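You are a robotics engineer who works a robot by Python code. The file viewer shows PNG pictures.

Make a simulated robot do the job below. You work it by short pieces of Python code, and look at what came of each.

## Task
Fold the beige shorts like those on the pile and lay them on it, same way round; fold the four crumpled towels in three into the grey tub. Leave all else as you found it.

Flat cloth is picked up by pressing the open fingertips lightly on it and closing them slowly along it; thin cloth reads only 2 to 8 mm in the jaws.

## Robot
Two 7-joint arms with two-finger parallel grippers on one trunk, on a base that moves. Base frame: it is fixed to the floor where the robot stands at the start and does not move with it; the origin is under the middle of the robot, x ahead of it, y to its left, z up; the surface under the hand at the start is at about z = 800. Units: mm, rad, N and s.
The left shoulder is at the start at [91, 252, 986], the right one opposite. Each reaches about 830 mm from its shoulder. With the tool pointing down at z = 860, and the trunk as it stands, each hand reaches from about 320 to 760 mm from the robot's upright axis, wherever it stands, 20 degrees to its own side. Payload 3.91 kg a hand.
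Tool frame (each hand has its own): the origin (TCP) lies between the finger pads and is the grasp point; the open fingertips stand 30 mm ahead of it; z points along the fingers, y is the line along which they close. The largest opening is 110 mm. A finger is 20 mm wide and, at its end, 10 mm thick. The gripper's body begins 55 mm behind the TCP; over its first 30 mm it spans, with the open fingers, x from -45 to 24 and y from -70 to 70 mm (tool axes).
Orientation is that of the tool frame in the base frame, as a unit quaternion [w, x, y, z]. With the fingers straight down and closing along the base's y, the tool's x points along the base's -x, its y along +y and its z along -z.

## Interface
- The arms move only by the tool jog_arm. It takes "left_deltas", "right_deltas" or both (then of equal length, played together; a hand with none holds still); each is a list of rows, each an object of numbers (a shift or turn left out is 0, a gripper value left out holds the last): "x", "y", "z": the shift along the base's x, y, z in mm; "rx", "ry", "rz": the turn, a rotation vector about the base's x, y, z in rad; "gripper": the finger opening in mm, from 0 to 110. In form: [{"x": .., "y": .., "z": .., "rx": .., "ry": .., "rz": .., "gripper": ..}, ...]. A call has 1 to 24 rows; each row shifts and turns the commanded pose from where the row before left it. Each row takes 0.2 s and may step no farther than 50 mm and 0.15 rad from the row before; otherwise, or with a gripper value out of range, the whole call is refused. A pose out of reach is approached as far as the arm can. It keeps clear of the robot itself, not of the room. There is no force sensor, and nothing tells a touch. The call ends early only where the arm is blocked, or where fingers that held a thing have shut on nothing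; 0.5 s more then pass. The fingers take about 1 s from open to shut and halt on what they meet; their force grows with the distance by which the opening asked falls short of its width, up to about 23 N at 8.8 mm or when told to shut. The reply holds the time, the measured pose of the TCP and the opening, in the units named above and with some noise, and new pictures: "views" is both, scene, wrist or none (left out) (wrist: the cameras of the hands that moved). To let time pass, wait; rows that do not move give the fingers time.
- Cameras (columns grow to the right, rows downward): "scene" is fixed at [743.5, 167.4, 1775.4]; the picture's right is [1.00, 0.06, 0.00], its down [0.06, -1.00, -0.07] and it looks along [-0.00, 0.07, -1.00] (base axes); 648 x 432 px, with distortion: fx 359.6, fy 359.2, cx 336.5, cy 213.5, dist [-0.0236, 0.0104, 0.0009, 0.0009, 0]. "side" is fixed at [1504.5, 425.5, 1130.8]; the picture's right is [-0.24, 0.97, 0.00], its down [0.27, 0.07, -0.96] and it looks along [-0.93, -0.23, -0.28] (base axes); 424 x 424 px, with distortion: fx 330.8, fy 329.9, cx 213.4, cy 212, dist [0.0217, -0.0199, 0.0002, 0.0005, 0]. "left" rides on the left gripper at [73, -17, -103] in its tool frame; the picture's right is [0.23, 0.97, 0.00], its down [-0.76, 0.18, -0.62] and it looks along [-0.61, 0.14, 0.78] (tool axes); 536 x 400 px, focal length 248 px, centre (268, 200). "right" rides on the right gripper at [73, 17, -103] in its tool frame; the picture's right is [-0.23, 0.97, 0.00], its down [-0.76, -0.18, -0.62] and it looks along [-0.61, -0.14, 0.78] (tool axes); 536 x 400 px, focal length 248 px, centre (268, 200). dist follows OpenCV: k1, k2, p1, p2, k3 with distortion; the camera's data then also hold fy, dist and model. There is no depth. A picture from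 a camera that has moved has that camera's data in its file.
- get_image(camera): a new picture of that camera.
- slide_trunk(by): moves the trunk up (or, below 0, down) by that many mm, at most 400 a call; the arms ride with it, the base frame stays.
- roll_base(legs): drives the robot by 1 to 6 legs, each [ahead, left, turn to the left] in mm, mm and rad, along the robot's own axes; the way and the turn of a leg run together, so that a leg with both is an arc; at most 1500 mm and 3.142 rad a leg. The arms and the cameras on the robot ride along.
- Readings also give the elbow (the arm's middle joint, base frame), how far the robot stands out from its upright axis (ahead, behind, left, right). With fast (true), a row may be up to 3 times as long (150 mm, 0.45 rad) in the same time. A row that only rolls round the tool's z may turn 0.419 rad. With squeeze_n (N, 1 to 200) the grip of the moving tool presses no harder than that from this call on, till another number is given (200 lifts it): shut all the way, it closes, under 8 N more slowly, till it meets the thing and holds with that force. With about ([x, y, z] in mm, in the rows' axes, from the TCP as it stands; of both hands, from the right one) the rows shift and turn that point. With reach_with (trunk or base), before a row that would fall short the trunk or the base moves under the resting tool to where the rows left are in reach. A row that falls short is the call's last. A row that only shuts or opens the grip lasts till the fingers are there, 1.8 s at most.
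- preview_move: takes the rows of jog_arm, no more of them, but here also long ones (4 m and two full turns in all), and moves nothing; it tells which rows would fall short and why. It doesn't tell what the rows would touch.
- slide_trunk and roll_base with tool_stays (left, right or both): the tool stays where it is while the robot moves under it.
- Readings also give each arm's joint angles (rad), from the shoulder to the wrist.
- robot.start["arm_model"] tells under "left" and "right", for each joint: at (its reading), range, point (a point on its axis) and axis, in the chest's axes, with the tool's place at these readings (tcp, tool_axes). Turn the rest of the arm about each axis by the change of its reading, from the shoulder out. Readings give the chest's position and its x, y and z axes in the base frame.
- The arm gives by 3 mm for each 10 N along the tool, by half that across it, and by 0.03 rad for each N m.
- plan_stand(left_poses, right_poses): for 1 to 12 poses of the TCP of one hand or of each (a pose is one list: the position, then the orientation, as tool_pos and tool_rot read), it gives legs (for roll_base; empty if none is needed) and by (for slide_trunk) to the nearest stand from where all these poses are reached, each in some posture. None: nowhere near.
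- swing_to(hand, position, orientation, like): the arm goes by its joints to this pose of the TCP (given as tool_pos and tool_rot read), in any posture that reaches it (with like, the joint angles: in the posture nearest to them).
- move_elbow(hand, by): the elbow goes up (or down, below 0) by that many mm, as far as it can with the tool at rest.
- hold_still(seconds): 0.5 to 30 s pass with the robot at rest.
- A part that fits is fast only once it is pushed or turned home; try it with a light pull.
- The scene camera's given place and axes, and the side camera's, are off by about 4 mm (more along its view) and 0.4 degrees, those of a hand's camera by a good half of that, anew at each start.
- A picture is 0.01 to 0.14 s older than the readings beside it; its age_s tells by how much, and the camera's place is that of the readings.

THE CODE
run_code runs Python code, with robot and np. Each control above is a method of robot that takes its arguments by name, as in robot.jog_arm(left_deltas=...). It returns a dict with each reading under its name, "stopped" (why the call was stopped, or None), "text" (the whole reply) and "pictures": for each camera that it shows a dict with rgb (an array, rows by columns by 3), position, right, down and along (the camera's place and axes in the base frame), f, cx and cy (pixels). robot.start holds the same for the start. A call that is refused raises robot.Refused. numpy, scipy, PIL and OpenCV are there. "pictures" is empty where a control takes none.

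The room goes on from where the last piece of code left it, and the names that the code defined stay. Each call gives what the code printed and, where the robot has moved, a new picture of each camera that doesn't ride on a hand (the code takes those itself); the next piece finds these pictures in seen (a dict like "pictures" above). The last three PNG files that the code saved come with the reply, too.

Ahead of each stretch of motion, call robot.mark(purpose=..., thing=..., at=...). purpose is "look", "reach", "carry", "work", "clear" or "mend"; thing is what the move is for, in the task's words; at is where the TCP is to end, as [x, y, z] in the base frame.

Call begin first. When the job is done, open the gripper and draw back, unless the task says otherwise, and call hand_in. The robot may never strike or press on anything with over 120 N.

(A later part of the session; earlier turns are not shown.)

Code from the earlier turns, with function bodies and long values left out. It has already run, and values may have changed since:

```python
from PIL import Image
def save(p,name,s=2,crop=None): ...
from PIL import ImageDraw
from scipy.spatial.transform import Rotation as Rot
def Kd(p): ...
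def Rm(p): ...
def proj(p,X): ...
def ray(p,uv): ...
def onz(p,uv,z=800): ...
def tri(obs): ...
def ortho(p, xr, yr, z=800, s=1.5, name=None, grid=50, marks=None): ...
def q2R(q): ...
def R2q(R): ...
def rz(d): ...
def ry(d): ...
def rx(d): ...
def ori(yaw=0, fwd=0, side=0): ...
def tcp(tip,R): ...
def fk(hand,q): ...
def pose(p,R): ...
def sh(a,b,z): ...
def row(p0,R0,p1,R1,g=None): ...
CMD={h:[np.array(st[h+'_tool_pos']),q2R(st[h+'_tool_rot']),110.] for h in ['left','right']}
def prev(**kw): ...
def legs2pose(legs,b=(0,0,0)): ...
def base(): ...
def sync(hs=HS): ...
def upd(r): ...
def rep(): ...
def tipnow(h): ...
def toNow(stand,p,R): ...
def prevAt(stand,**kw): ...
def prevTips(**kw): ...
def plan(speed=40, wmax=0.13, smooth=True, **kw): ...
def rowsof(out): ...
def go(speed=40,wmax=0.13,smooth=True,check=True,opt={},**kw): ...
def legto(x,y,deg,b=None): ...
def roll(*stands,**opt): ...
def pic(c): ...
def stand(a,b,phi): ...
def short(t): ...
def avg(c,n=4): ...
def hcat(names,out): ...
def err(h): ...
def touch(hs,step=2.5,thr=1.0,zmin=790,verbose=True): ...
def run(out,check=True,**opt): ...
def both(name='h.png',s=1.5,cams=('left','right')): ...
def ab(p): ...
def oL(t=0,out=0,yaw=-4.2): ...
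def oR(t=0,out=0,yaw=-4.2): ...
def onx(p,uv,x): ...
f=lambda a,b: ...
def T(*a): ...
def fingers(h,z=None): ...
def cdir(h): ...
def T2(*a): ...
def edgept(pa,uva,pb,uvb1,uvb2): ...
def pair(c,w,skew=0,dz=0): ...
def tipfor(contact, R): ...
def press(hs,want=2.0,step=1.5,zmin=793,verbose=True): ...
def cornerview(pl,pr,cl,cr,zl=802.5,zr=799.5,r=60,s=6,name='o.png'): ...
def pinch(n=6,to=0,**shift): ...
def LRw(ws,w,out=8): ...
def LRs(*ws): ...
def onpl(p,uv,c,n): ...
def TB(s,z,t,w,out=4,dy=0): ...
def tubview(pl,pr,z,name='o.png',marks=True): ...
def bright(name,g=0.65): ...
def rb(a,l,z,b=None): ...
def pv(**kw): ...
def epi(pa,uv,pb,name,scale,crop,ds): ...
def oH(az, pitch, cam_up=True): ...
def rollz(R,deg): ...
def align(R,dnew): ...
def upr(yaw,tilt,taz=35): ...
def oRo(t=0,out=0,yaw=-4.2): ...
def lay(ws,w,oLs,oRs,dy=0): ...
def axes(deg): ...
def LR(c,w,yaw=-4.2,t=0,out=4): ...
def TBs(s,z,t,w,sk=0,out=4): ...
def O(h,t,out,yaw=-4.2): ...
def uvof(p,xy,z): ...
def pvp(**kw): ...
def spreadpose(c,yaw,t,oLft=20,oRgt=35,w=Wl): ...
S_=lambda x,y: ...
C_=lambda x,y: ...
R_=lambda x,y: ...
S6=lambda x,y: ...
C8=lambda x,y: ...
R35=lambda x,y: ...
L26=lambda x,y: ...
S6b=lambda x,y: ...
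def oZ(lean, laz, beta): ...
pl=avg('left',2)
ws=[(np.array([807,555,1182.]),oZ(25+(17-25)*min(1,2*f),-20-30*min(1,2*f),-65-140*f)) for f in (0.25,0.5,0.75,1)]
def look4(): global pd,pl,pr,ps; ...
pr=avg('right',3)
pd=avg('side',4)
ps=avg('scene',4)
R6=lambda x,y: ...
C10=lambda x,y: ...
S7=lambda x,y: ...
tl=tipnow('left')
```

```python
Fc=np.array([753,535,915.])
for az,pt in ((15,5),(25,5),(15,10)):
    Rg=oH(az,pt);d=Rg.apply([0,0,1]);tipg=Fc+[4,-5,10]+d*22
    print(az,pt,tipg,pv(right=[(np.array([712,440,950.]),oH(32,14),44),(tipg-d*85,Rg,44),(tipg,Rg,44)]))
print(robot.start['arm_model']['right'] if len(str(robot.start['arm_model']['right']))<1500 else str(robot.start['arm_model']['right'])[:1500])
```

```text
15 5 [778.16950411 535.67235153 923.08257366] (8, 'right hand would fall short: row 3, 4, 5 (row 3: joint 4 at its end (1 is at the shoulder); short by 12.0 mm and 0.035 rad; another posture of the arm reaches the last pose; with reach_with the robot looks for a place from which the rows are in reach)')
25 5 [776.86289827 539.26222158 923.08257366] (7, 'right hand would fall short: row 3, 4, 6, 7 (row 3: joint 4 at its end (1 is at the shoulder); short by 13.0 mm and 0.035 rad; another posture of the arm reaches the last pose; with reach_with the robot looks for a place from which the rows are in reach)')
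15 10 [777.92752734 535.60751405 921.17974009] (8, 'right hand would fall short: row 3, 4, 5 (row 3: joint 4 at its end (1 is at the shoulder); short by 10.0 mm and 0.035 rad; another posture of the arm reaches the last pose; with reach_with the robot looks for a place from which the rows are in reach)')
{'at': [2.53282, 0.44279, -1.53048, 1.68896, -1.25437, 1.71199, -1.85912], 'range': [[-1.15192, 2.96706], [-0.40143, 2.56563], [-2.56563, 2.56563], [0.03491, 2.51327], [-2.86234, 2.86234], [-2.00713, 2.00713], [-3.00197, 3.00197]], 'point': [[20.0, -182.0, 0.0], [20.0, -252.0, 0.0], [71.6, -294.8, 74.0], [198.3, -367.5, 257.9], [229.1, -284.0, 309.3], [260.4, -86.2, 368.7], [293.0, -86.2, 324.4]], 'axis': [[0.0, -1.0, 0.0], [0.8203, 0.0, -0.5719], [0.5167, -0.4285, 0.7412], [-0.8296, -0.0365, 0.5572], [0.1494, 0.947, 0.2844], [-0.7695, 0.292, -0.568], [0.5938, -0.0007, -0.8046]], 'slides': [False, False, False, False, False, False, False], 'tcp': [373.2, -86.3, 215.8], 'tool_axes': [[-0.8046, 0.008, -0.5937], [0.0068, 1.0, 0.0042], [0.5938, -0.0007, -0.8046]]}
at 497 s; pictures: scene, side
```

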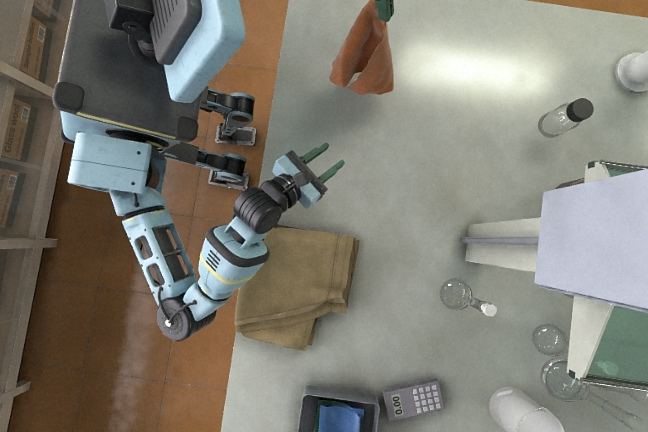

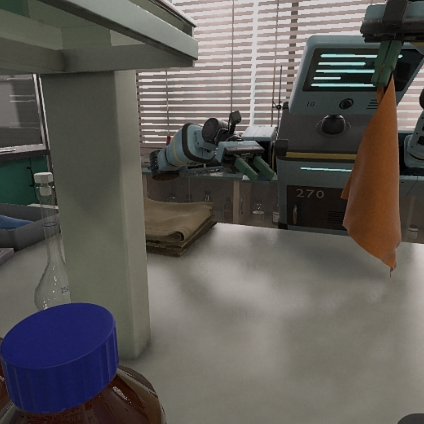

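```python
for lean,laz,x in ((17,-25,872),(20,-30,872),(22,-30,877),(25,-30,877)):
    Lw=[(np.array([x,560,1180.]),oZ(lean,laz,-180))]
    Rg=oH(28,6);d=Rg.apply([0,0,1]);tipg=np.array([x-31,524,915.])+[4,-5,10]+d*22
    print(lean,laz,x,pv(left=Lw,right=[(tipg-d*90,Rg,44)]),pv(right=[(tipg-d*90,Rg,44),(tipg,Rg,44)]))
```

```text
17 -25 872 (4, 'left hand would fall short: row 2, 3, 4 (row 2: the arm is stretched; short by 7.0 mm and 0.035 rad; the last pose is in reach with the trunk moved by 100.0 mm; with reach_with the robot looks for a place from which the rows are in reach)\nright hand would fall short: row 4 (row 4: joint 5 at its end (1 is at the shoulder); short by 16.0 mm and 0.052 rad; another posture of the arm reaches the last pose; with reach_with the robot looks for a place from which the rows are in reach)') (7, 'right hand would fall short: row 5, 6, 7 (row 5: joint 5 at its end (1 is at the shoulder); short by 29.0 mm and 0.035 rad; another posture of the arm reaches the last pose; with reach_with the robot looks for a place from which the rows are in reach)')
20 -30 872 (4, 'left hand would fall short: row 3, 4 (row 3: the arm is stretched; short by 15.0 mm and 0.105 rad; the last pose is in reach with the trunk moved by 50.0 mm; with reach_with the robot looks for a place from which the rows are in reach)\nright hand would fall short: row 4 (row 4: joint 5 at its end (1 is at the shoulder); short by 16.0 mm and 0.052 rad; another posture of the arm reaches the last pose; with reach_with the robot looks for a place from which the rows are in reach)') (7, 'right hand would fall short: row 5, 6, 7 (row 5: joint 5 at its end (1 is at the shoulder); short by 29.0 mm and 0.035 rad; another posture of the arm reaches the last pose; with reach_with the robot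 looks for a place from which the rows are in reach)')
22 -30 877 (4, 'left hand would fall short: row 3, 4 (row 3: the arm is stretched; short by 10.0 mm and 0.052 rad; the last pose is in reach with the trunk moved by 50.0 mm; with reach_with the robot looks for a place from which the rows are in reach)\nright hand would fall short: row 4 (row 4: joint 5 at its end (1 is at the shoulder); short by 17.0 mm and 0.052 rad; another posture of the arm reaches the last pose; with reach_with the robot looks for a place from which the rows are in reach)') (7, 'right hand would fall short: row 5, 6, 7 (row 5: joint 5 at its end (1 is at the shoulder); short by 28.0 mm and 0.035 rad; another posture of the arm reaches the last pose; with reach_with the robot looks for a place from which the rows are in reach)')
25 -30 877 (4, 'right hand would fall short: row 4 (row 4: joint 5 at its end (1 is at the shoulder); short by 17.0 mm and 0.052 rad; another posture of the arm reaches the last pose; with reach_with the robot looks for a place from which the rows are in reach)') (7, 'right hand would fall short: row 5, 6, 7 (row 5: joint 5 at its end (1 is at the shoulder); short by 28.0 mm and 0.035 rad; another posture of the arm reaches the last pose; with reach_with the robot looks for a place from which the rows are in reach)')
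at 497 s; pictures: scene, side
```

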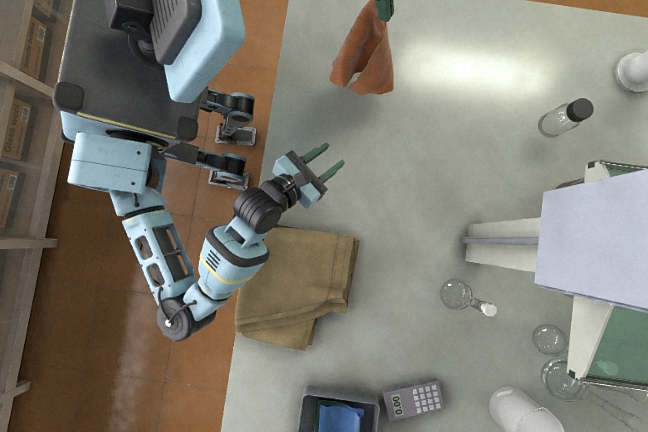

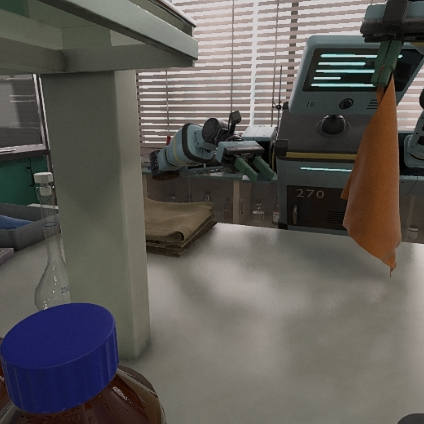

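```python
for x,D in ((807,40),(840,30),(840,50)):
    c=np.array([x-12,570,915.])+rz(D).apply([-42,-35,0])
    for az in (D+15,D+30):
        s=''
        for pt in (8,12,16,20):
            Rg=oH(az,pt);d=Rg.apply([0,0,1]);tipg=c+rz(D).apply([4,-5,10])+d*22
            t=pv(right=[(tipg-d*85,Rg,44),(tipg,Rg,44)])[1]
            s+=' %d:%s'%(pt,'ok' if 'every row' in t else t.split('(')[1][:28])
        print(x,D,c.round(),az,s)
for x,D in ((807,40),(840,30),(840,50)):
    print(x,D,[(lean,pv(left=[(np.array([x,555,1180.]),oZ(lean,-50+D/2,-205+D))])[1][:60]) for lean in (17,20)])
```

```text
807 40 [785. 516. 915.] 55  8:ok 12:ok 16:ok 20:ok
807 40 [785. 516. 915.] 70  8:ok 12:ok 16:ok 20:ok
840 30 [809. 519. 915.] 45  8:ok 12:ok 16:ok 20:ok
840 30 [809. 519. 915.] 60  8:ok 12:ok 16:ok 20:ok
840 50 [828. 515. 915.] 65  8:ok 12:ok 16:ok 20:ok
840 50 [828. 515. 915.] 80  8:ok 12:ok 16:ok 20:ok
807 40 [(17, 'every row is in reach'), (20, 'every row is in reach')]
840 30 [(17, 'left hand would fall short: row 4 (row 4: the arm is stretch'), (20, 'every row is in reach')]
840 50 [(17, 'left hand would fall short: row 7 (row 7: the arm is stretch'), (20, 'every row is in reach')]
at 497 s; pictures: scene, side
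```

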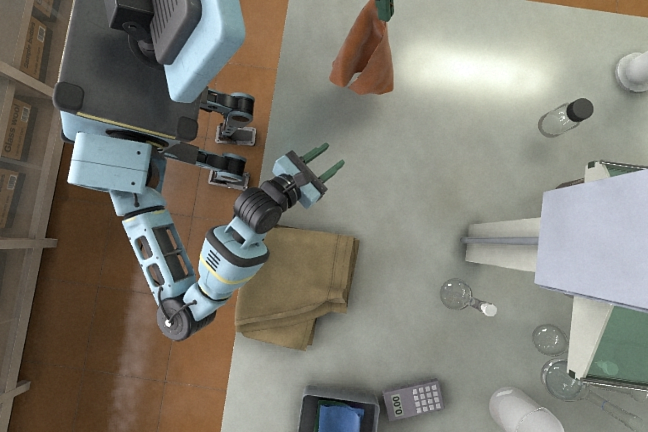

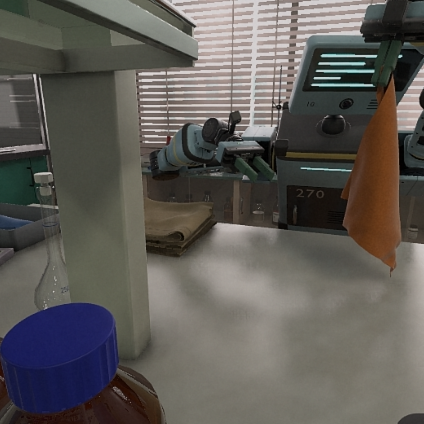

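```python
c=np.array([792,515,915.]);Rg=oH(55,10);d=Rg.apply([0,0,1]);tipg=c+rz(40).apply([4,-5,10])+d*22
robot.mark(purpose='reach',thing='orange towel, side corner',at=[float(x) for x in tcp(tipg,Rg)])
go(left=[(np.array([812,555,1178.]),oZ(17,-30,-165))],right=[(tipg-d*110,Rg,44)],wmax=0.09);rep()
upd(robot.hold_still(seconds=1.5))
look4()
```

```text
left tip [ 811.7  555.6 1178.4] err [-0.3  0.7  0.4] [-0.004 -0.    -0.001] gap 2.0 q [ 2.83  0.02 -1.25  0.65 -1.49  1.96 -2.07] elb [581.1, 747.9, 1191.1]
right tip [748.1 442.6 941.1] err [-0.5 -0.1  0.7] [ 0.002 -0.001 -0.001] gap 43.6 q [ 1.7   0.95 -1.    2.21 -2.    0.48  0.28] elb [460.9, 16.0, 897.2]
base [210.0, 541.0, -0.068] chest [285.2, 537.2, 999.5] t 498.8 stopped None
at 500 s; pictures: scene, side, h.png, c.png
```

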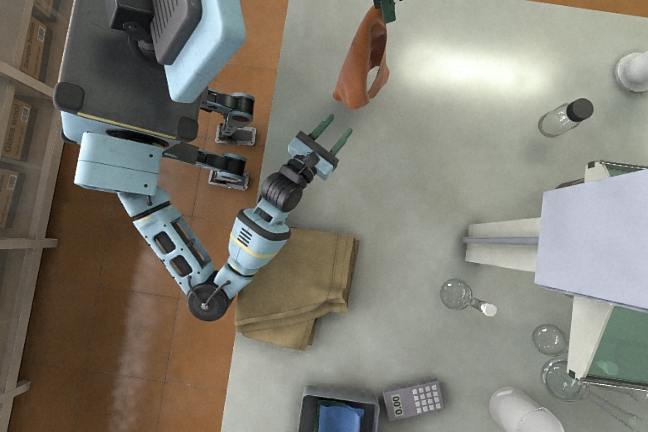

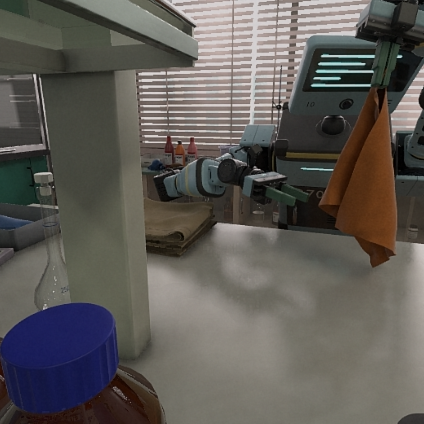

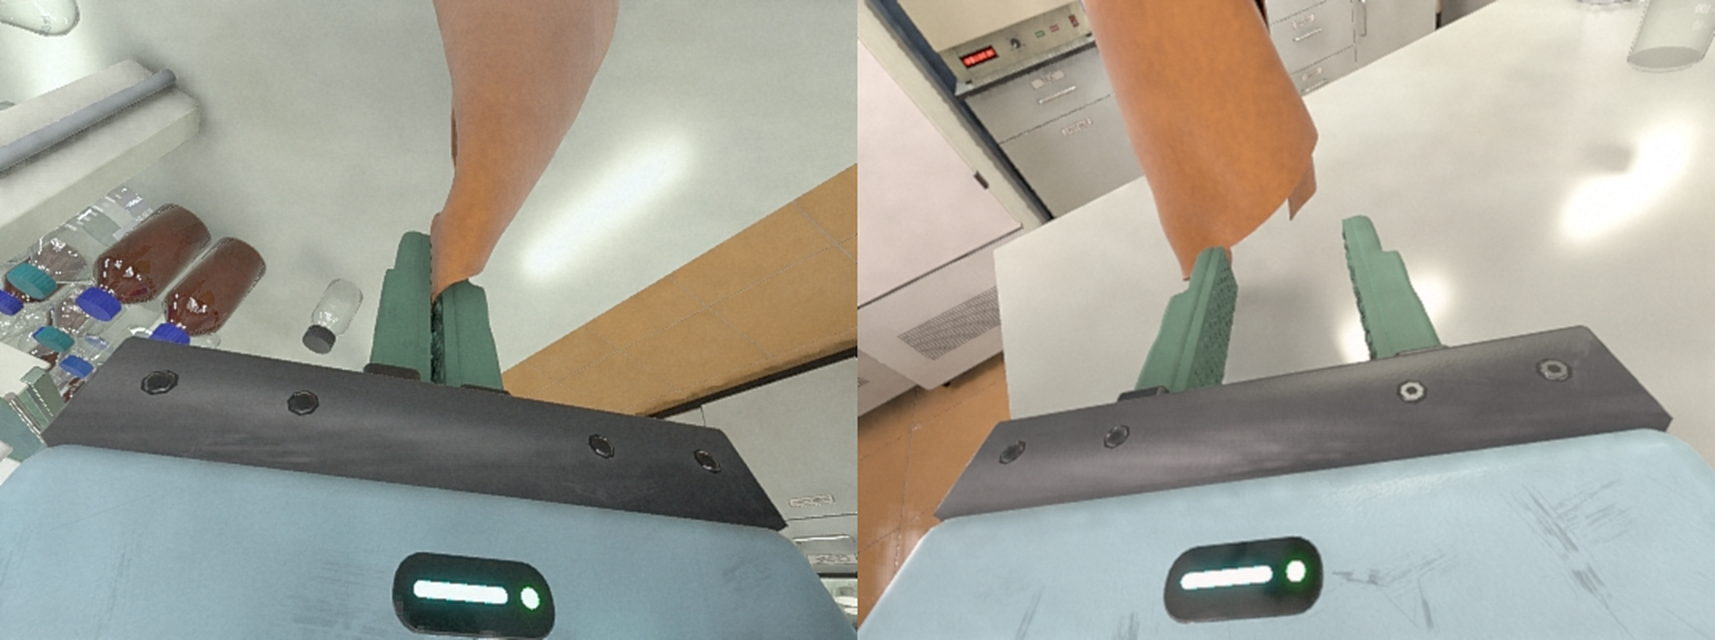

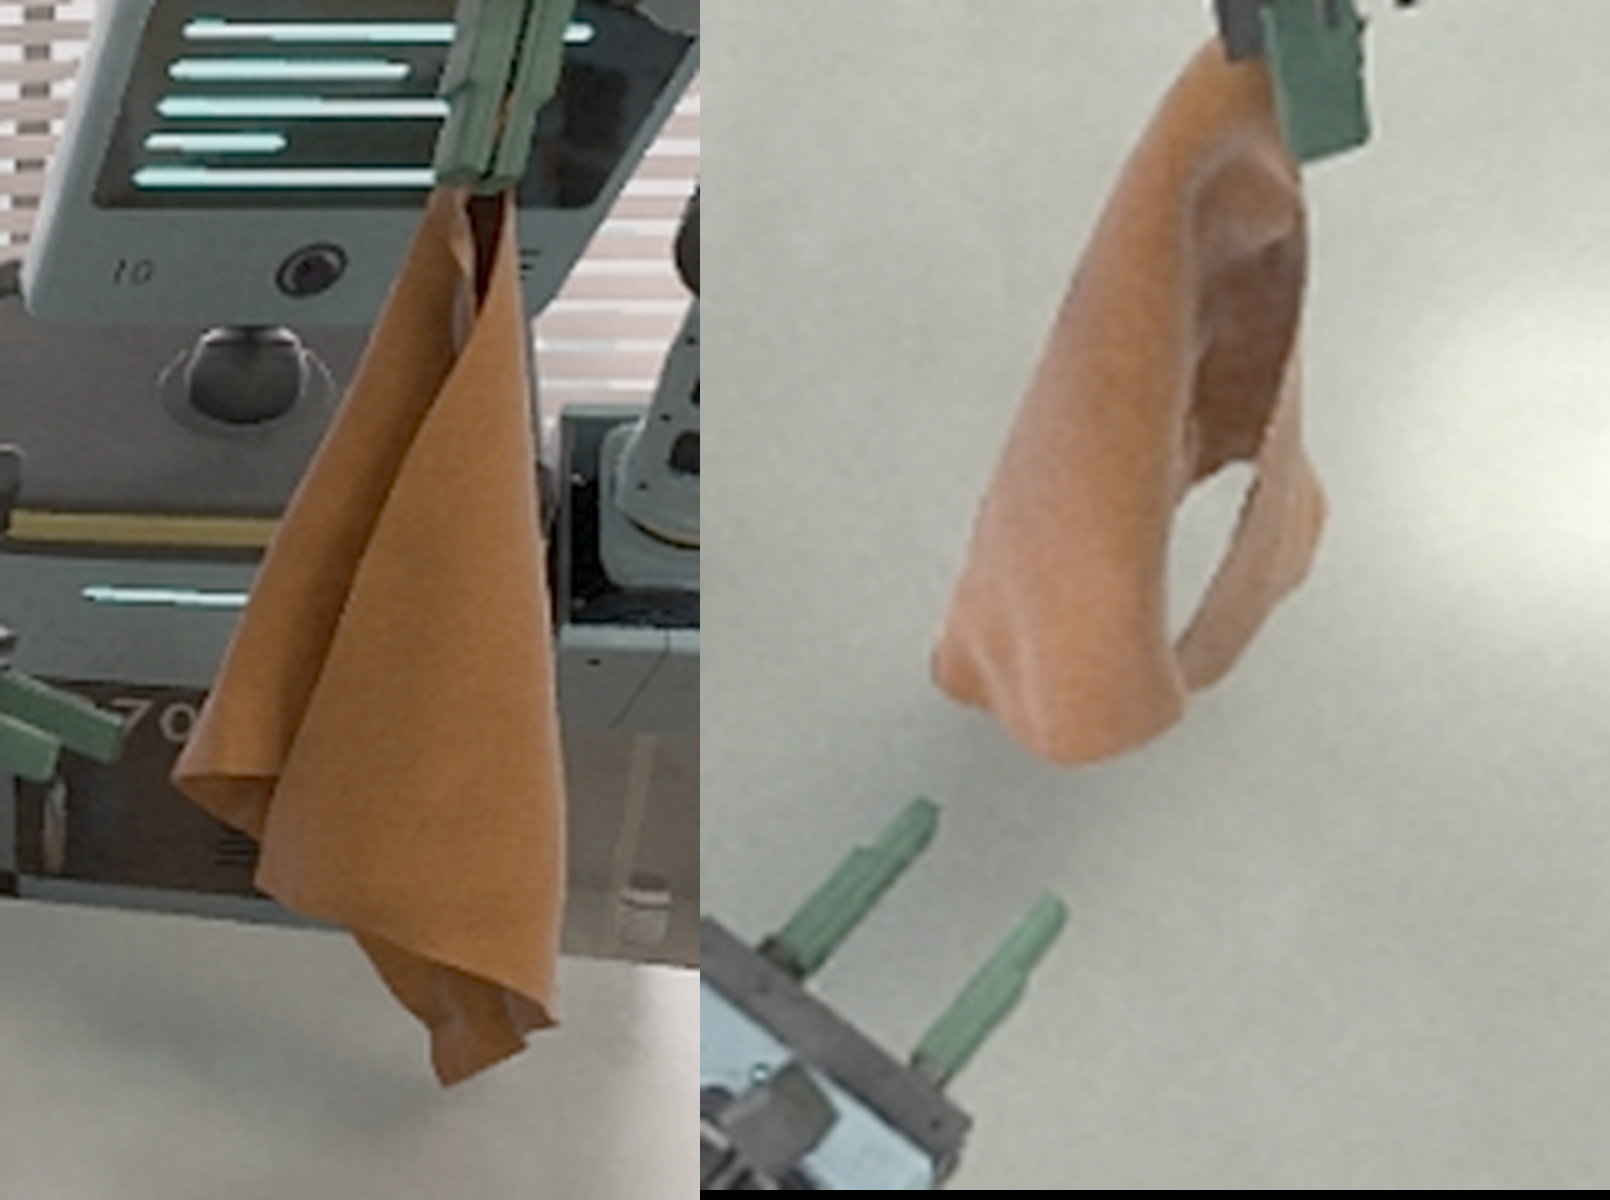

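```python
pr=avg('right',3);pd=avg('side',4);ps=avg('scene',4)
save(pr,'h.png',5,(140,0,360,220));bright('h.png',0.7)
save(pd,'a.png',6,(130,140,424,290));save(ps,'b.png',4,(170,190,380,360));bright('a.png',0.6)
save(ps,'d.png',8,(300,40,410,160));hcat(['b.png','d.png'],'c.png')
```

```text
at 500 s; pictures: h.png, a.png, c.png
```

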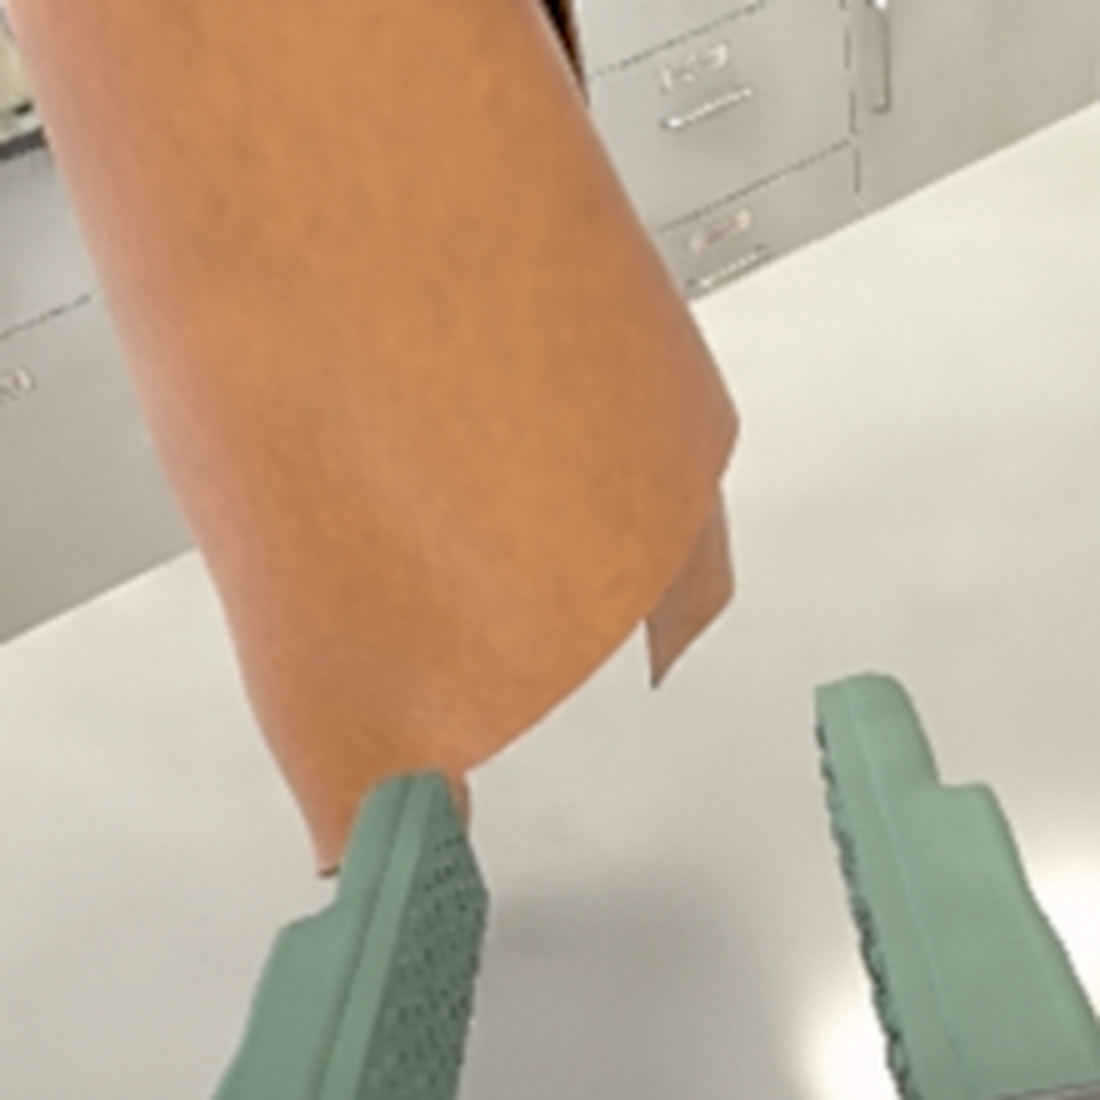

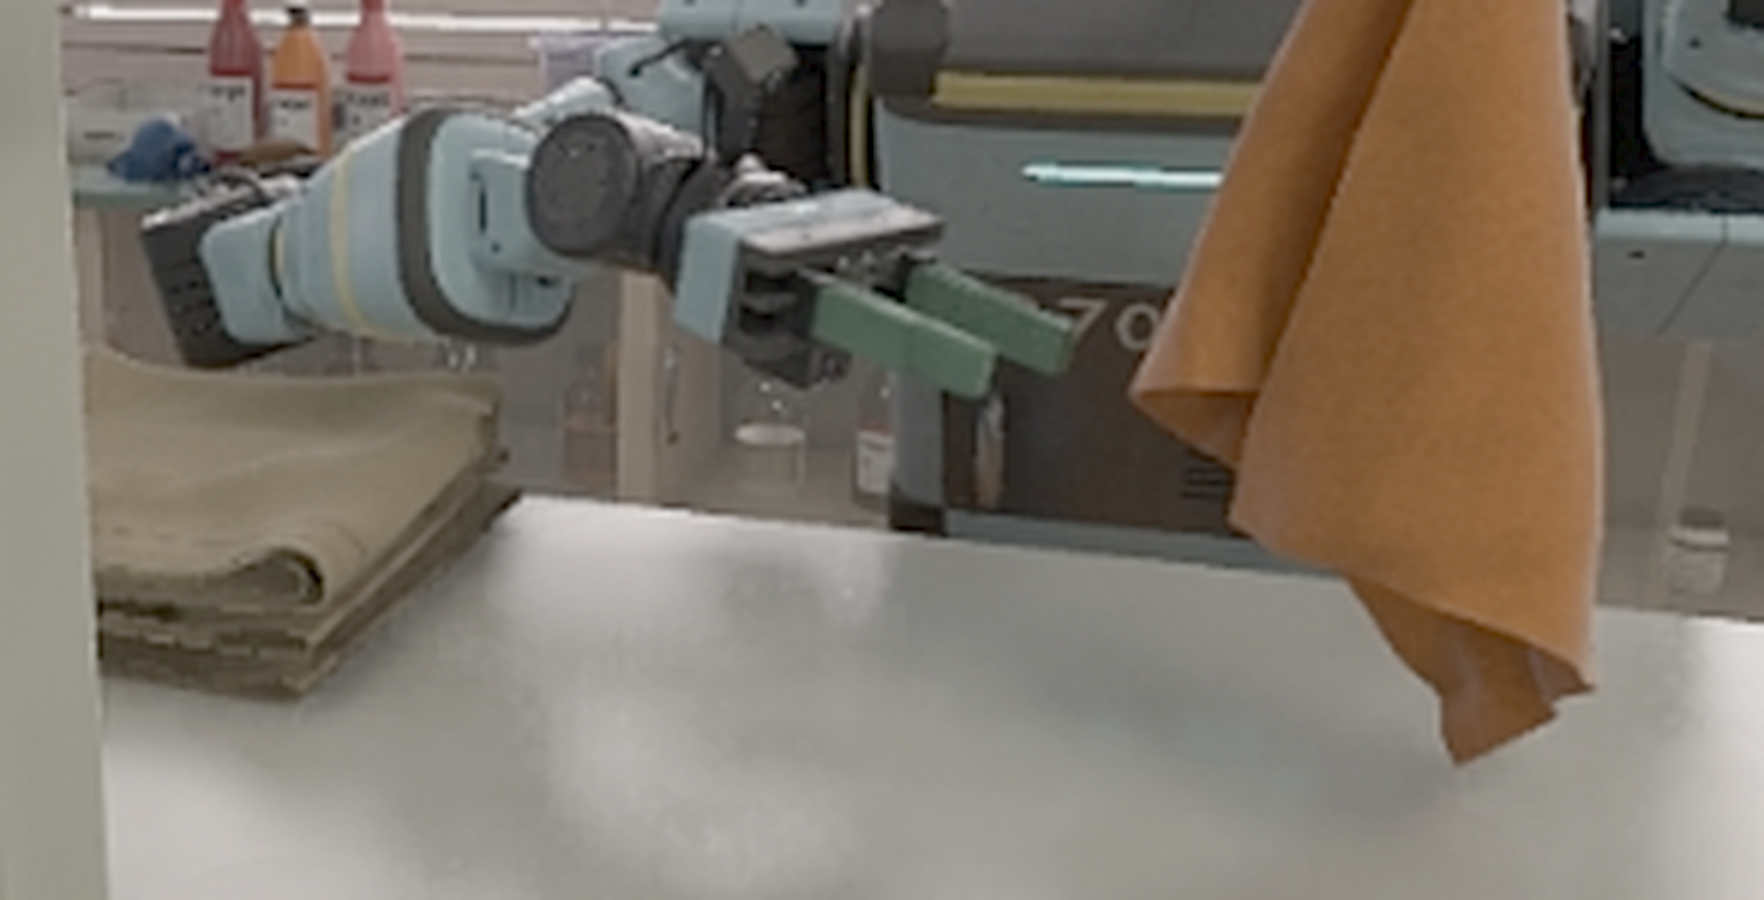

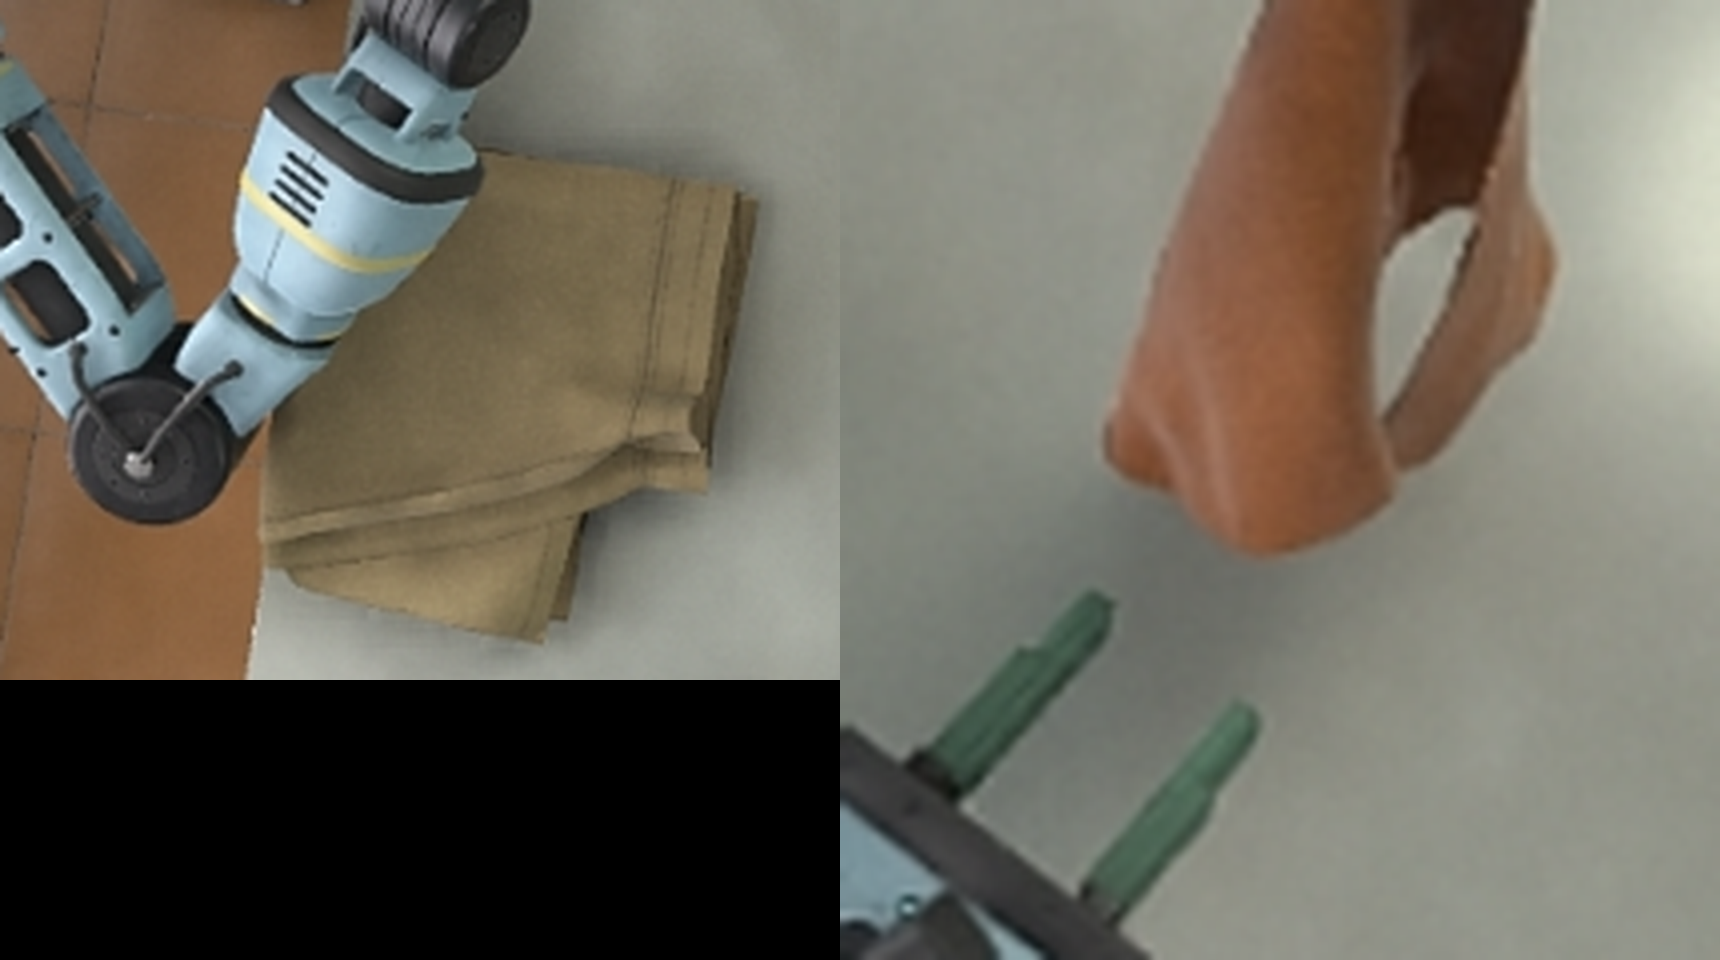

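```python
R5=lambda x,y:(pr,(x,y),5,(140,0));S6c=lambda x,y:(pd,(x,y),6,(130,140));C8b=lambda x,y:(ps,(x-840,y),8,(300,40))
for nm,obs in dict(N=(R5(655,688),S6c(1230,520)),Ns=(R5(655,688),C8b(1385,470)),hem=(R5(735,595),S6c(1310,568)),hem2=(R5(735,595),C8b(1535,345)),lobe=(S6c(1132,388),C8b(1270,555)),lobeR=(R5(738,420),C8b(1395,480)),lobeR2=(R5(738,420),S6c(1200,388)),T=(S6c(1458,765),R5(320,875))).items():
    print(nm,T2(*obs))
robot.mark(purpose='reach',thing='orange towel, side corner (elbow clear of the pile)',at=[float(x) for x in CMD['right'][0]])
r=robot.move_elbow(hand='right',by=80);upd(r);print(r['text'][:300]);rep()
```

```text
N (array([792.8, 513.6, 902.8]), [(-2.3, -2.6), (-1.1, 1.1)])
Ns (array([800.3, 522.8, 891.4]), [(0.5, -0.0), (-0.2, -0.1)])
hem (array([828.3, 534.7, 897.7]), [(-3.1, -3.7), (-1.9, 1.7)])
hem2 (array([852.1, 573.7, 866.9]), [(-3.9, -0.1), (1.3, 1.5)])
lobe (array([764.8, 477.4, 943.2]), [(-1.6, 0.5), (0.1, -1.6)])
lobeR (array([803.1, 492. , 952. ]), [(-6.0, -0.1), (1.3, 1.4)])
lobeR2 (array([809.1, 496.7, 952.6]), [(-4.0, -5.7), (-1.6, 2.0)])
T (array([740.7, 620.6, 809.3]), [(4.3, -4.4), (7.1, 6.9)])
clock: 501.7
left_tool_pos: [804.3, 560.0, 1206.7]
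left_tool_rot: [0.118, -0.128, 0.98, -0.092]
left_finger_gap: 2.0
left_joint angles: [2.833, 0.024, -1.255, 0.653, -1.489, 1.963, -2.068]
left_elbow: [581.0, 749.0, 1191.1]
right_tool_pos: [731.7, 418.8, 945.5]
right_tool_rot: [-0.296, 0.679, 0.355,
left tip [ 812.   555.5 1178. ] err [-0.1  0.6  0. ] [-0.004 -0.002 -0.002] gap 2.0 q [ 2.83  0.02 -1.25  0.65 -1.49  1.96 -2.07] elb [581.0, 749.0, 1191.1]
right tip [748.6 443.  940.3] err [0.1 0.3 0. ] [-0.002 -0.003  0.001] gap 43.6 q [ 2.12  1.02 -1.5   2.21 -2.27  0.25  0.67] elb [462.0, 3.2, 972.0]
base [210.0, 541.0, -0.068] chest [285.1, 537.2, 999.7] t 501.7 stopped None
at 502 s; pictures: scene, side
```

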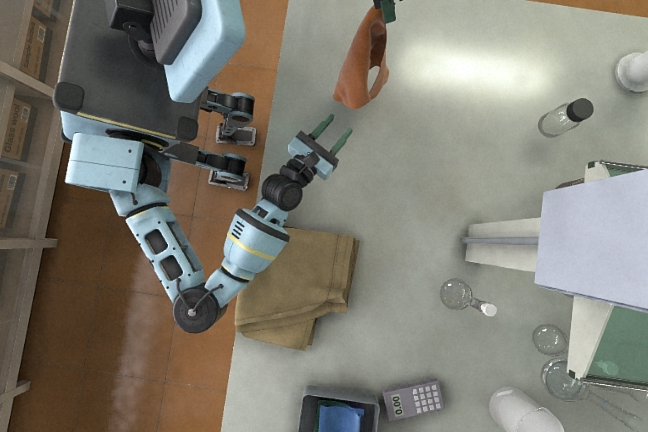

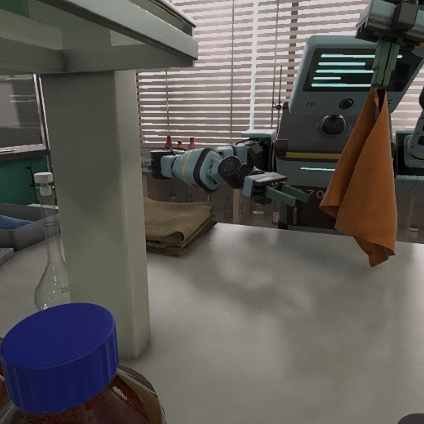

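```python
Nc=np.array([793,513,901.]);Rg=oH(55,13);d=Rg.apply([0,0,1]);tipg=Nc+[3,-2,12]+d*23
W_=[(tipg-d*60,Rg,40),(tipg,Rg,38)]
print(tipg,pv(right=W_,speed=22))
robot.mark(purpose='reach',thing='orange towel, side corner',at=[float(x) for x in tcp(tipg,Rg)])
go(right=W_,speed=22);rep()
pr0=pr;pr=avg('right',3);pd=avg('side',3)
save(pr,'h.png',4,(140,20,380,260));bright('h.png',0.7)
save(pd,'a.png',7,(280,150,410,280));bright('a.png',0.6);hcat(['h.png','a.png'],'c.png')
```

```text
[808.85414132 529.3576163  907.82612575] (6, 'every row is in reach')
left tip [ 812.2  555.4 1177.6] err [ 0.2  0.5 -0.4] [-0.004 -0.    -0.003] gap 2.0 q [ 2.83  0.02 -1.25  0.65 -1.49  1.96 -2.07] elb [581.0, 749.0, 1191.1]
right tip [808.6 529.2 908.2] err [-0.2 -0.2  0.3] [ 0.002 -0.     0.004] gap 39.6 q [ 2.06  0.68 -1.48  1.95 -2.38  0.35  0.73] elb [544.0, 79.0, 949.0]
base [210.0, 541.0, -0.068] chest [285.2, 537.2, 999.6] t 503.8 stopped None
at 504 s; pictures: scene, side, c.png
```

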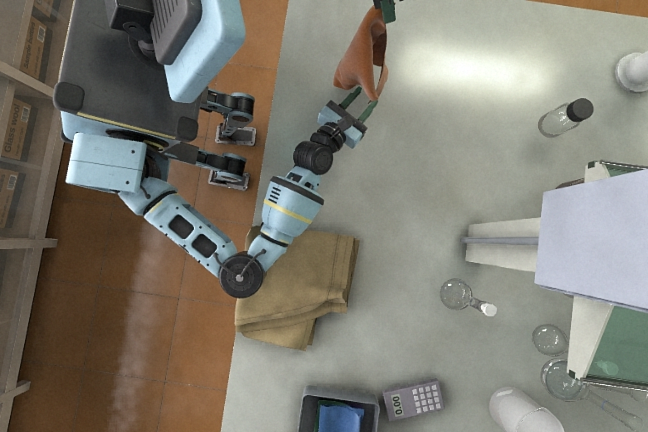

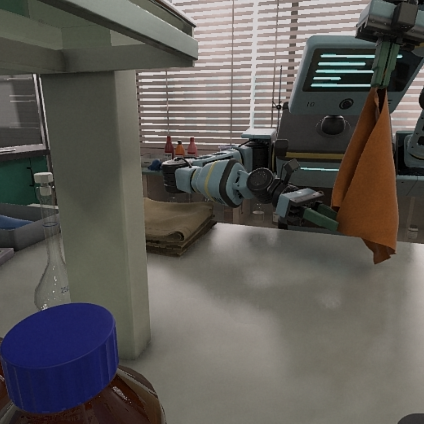

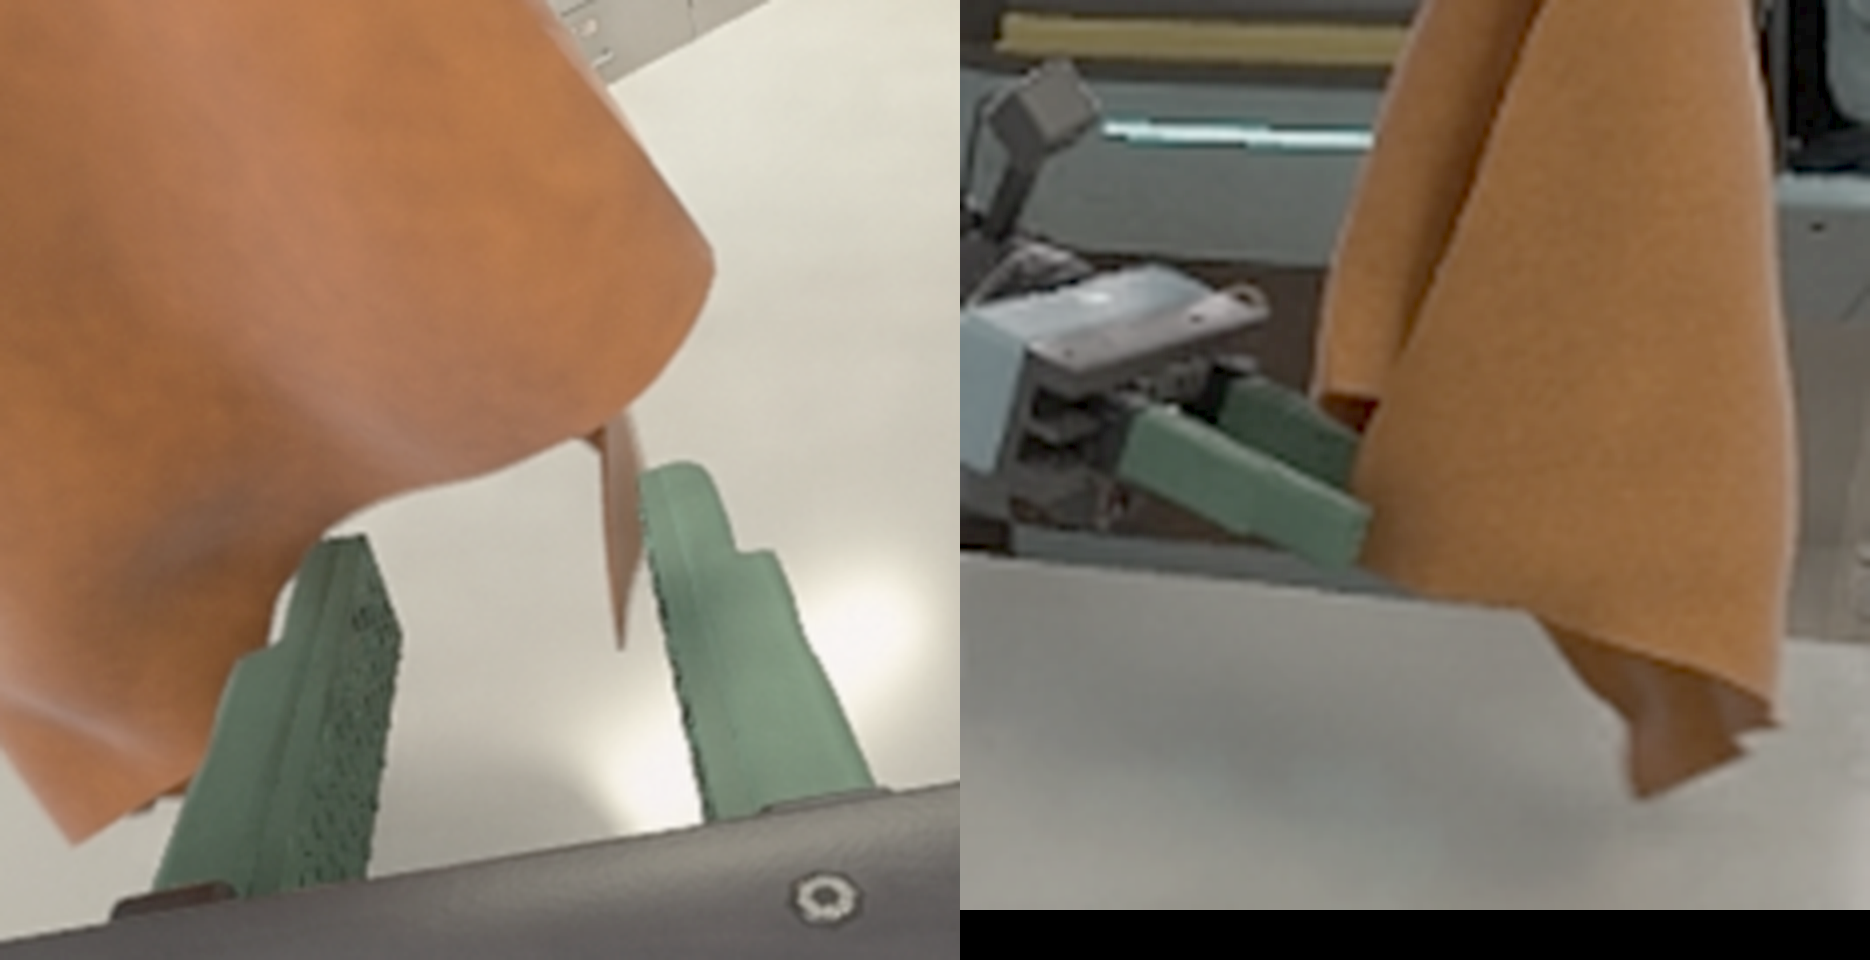

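```python
X,e=T2((pr,(622,650),4,(140,20)),(pd,(1325-960,548),7,(280,150)));print(X,e,Rg.inv().apply(X-tipnow('right')))
ps=avg('scene',4);save(ps,'b.png',10,(320,50,400,130));bright('b.png',0.7)
o=np.array(pr['position']);r_=ray(pr,np.array([140+622/4,20+650/4]))[0]
I=Image.open('b.png').convert('RGB');D=ImageDraw.Draw(I)
for t_ in range(120,190,10):
    Y=o+r_*t_;q=(proj(ps,Y)[0]-[320,50])*10;D.ellipse([q[0]-2,q[1]-2,q[0]+2,q[1]+2],fill=(255,0,0));print(t_,Rg.inv().apply(Y-tipnow('right')).round(1),((proj(pd,Y)[0]-[280,150])*7+[960,0]).round(),q.round())
for s_ in (-25,25):
    Y=tipnow('right')+Rg.apply([0,s_,0]);print('tip',((proj(pd,Y)[0]-[280,150])*7+[960,0]).round(),((proj(ps,Y)[0]-[320,50])*10).round())
I.save('b.png')
```

```text
[809.  506.7 905.2] [(-2.4, -2.6), (-0.9, 0.5)] [ -6.71509759  13.11535525 -17.41207364]
120 [  3.9  14.6 -35.5] [1274.  495.] [488. 559.]
130 [ -1.8  14.4 -27.3] [1293.  523.] [501. 549.]
140 [ -7.5  14.2 -19.1] [1311.  552.] [515. 539.]
150 [-13.3  14.  -10.9] [1330.  581.] [528. 529.]
160 [-19.   13.7  -2.7] [1348.  610.] [540. 519.]
170 [-24.7  13.5   5.5] [1367.  640.] [553. 510.]
180 [-30.4  13.3  13.7] [1387.  669.] [565. 500.]
tip [1443.  531.] [443. 376.]
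tip [1357.  567.] [601. 498.]
at 505 s; pictures: b.png
```

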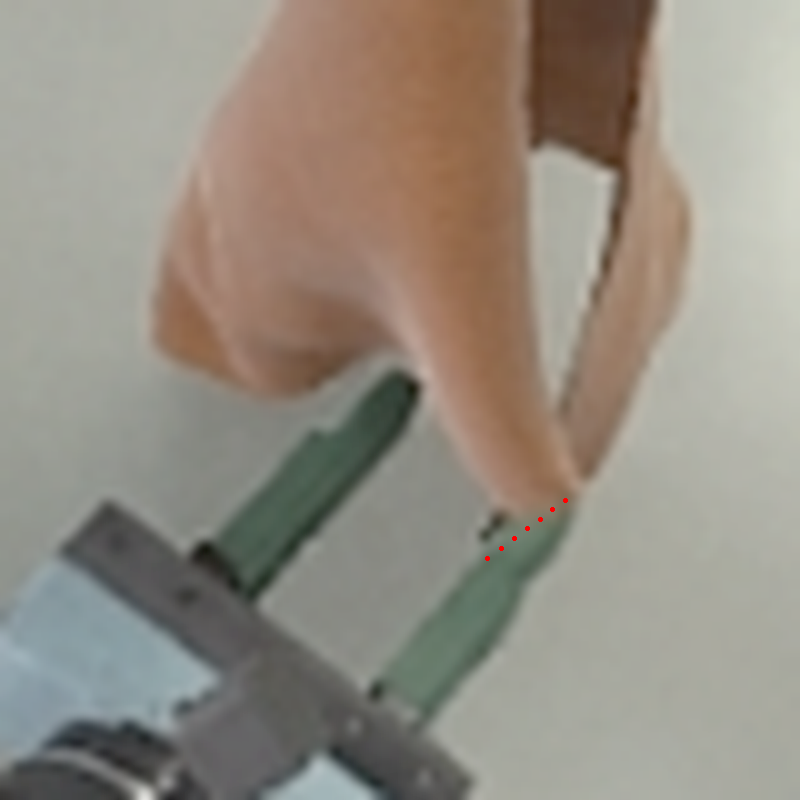

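```python
sh=Rg.apply([3,10,3])
robot.mark(purpose='reach',thing='orange towel, side corner',at=[float(x) for x in CMD['right'][0]+sh])
pinch(n=5,right=sh);rep()
pr=pic('right');save(pr,'h.png',2);bright('h.png',0.7)
print(np.linalg.norm(tipnow('left')-tipnow('right')))
```

```text
left tip [ 812.1  555.4 1177.8] err [-0.   0.5 -0.2] [-0.004 -0.002 -0.002] gap 2.0 q [ 2.83  0.02 -1.25  0.65 -1.49  1.96 -2.07] elb [581.0, 749.0, 1191.1]
right tip [819.6 526.6 910.5] err [ 0.6 -0.   0.4] [ 0.001 -0.002  0.002] gap 2.0 q [ 2.09  0.68 -1.51  1.91 -2.34  0.31  0.7 ] elb [547.1, 81.1, 957.8]
base [210.0, 541.0, -0.068] chest [285.2, 537.3, 999.6] t 506.5 stopped None
269.52364237588085
at 507 s; pictures: scene, side, h.png
```

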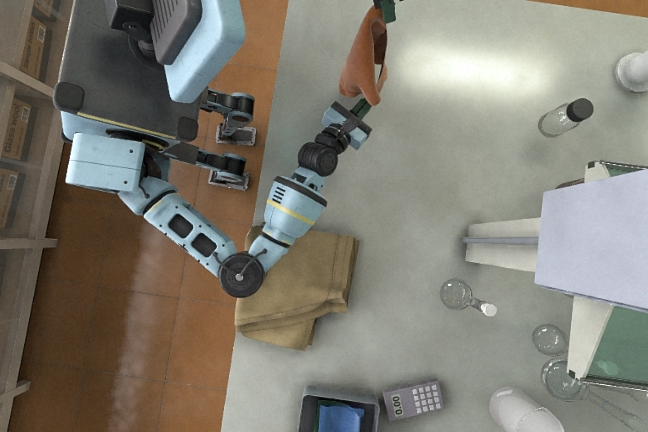

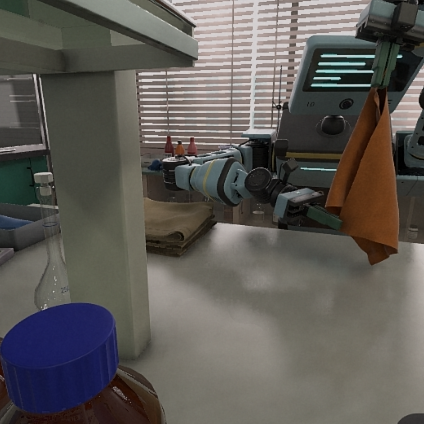

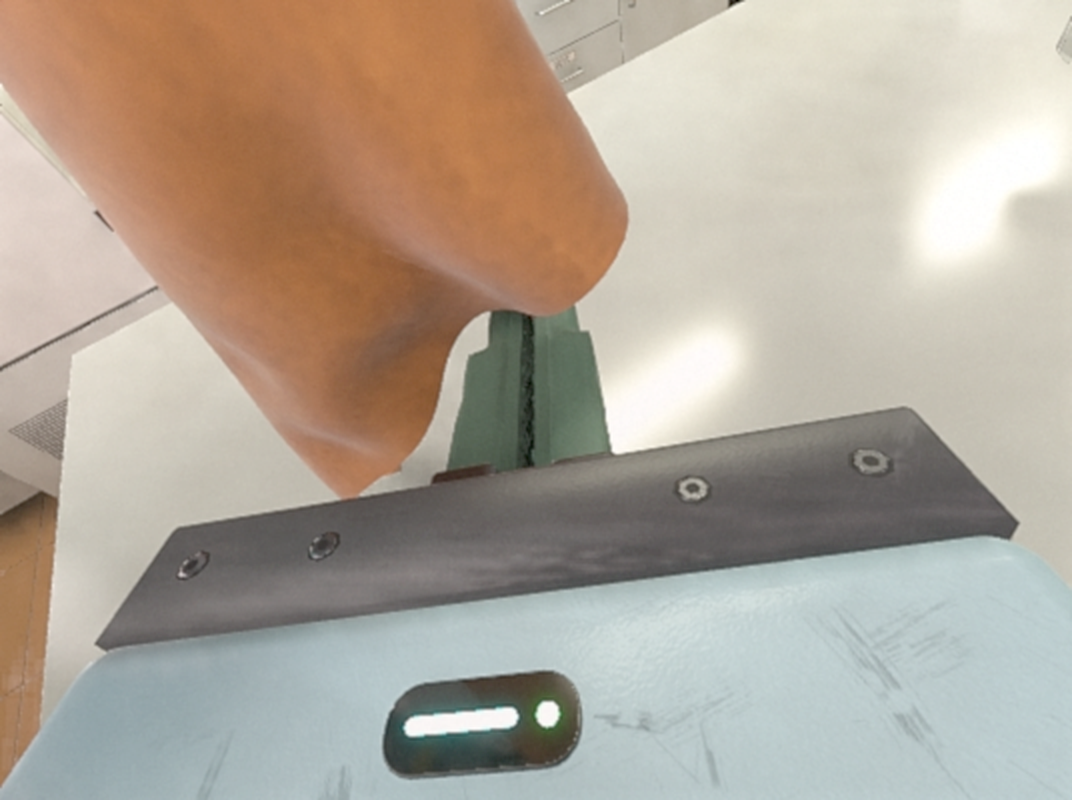

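```python
def dirv(a,ph): a=np.radians(a);ph=np.radians(ph);return np.array([np.sin(ph)*np.cos(a),np.sin(ph)*np.sin(a),-np.cos(ph)])
from scipy.spatial.transform import Slerp
def sl(Ra,Rb,f): return Slerp([0,1],Rot.concatenate([Ra,Rb]))(f)
PS=76;wv=262
Ls=[np.array(x,float) for x in ((778,585,1180),(722,622,1155),(673,650,1100))]
Rs=[L+wv*dirv(a,ph) for L,a,ph in zip(Ls,(-50,-28,PS-90),(30,60,90))];print(np.round(Rs))
R0=CMD['right'][1]
for be,lean,laz in ((-225,22,-65),(-235,22,-70),(-215,22,-60)):
  for t_,ou in ((40,-20),(45,-30)):
    LW=[(L,oZ(17+(lean-17)*f,-30+(laz+30)*f,-165+(be+165)*f)) for L,f in zip(Ls,(0.35,0.7,1))]
    RW=[(R,sl(R0,oR(t_,ou,PS),f)) for R,f in zip(Rs,(0.35,0.7,1))]
    print(be,lean,laz,t_,ou,pv(left=LW,right=RW,speed=28))
```

```text
[[ 862.  485.  953.]
 [ 922.  515. 1024.]
 [ 927.  587. 1100.]]
-225 22 -65 40 -20 (15, 'every row is in reach')
-225 22 -65 45 -30 (15, 'every row is in reach')
-235 22 -70 40 -20 (15, 'every row is in reach')
-235 22 -70 45 -30 (15, 'every row is in reach')
-215 22 -60 40 -20 (15, 'every row is in reach')
-215 22 -60 45 -30 (15, 'every row is in reach')
at 507 s; pictures: scene, side
```

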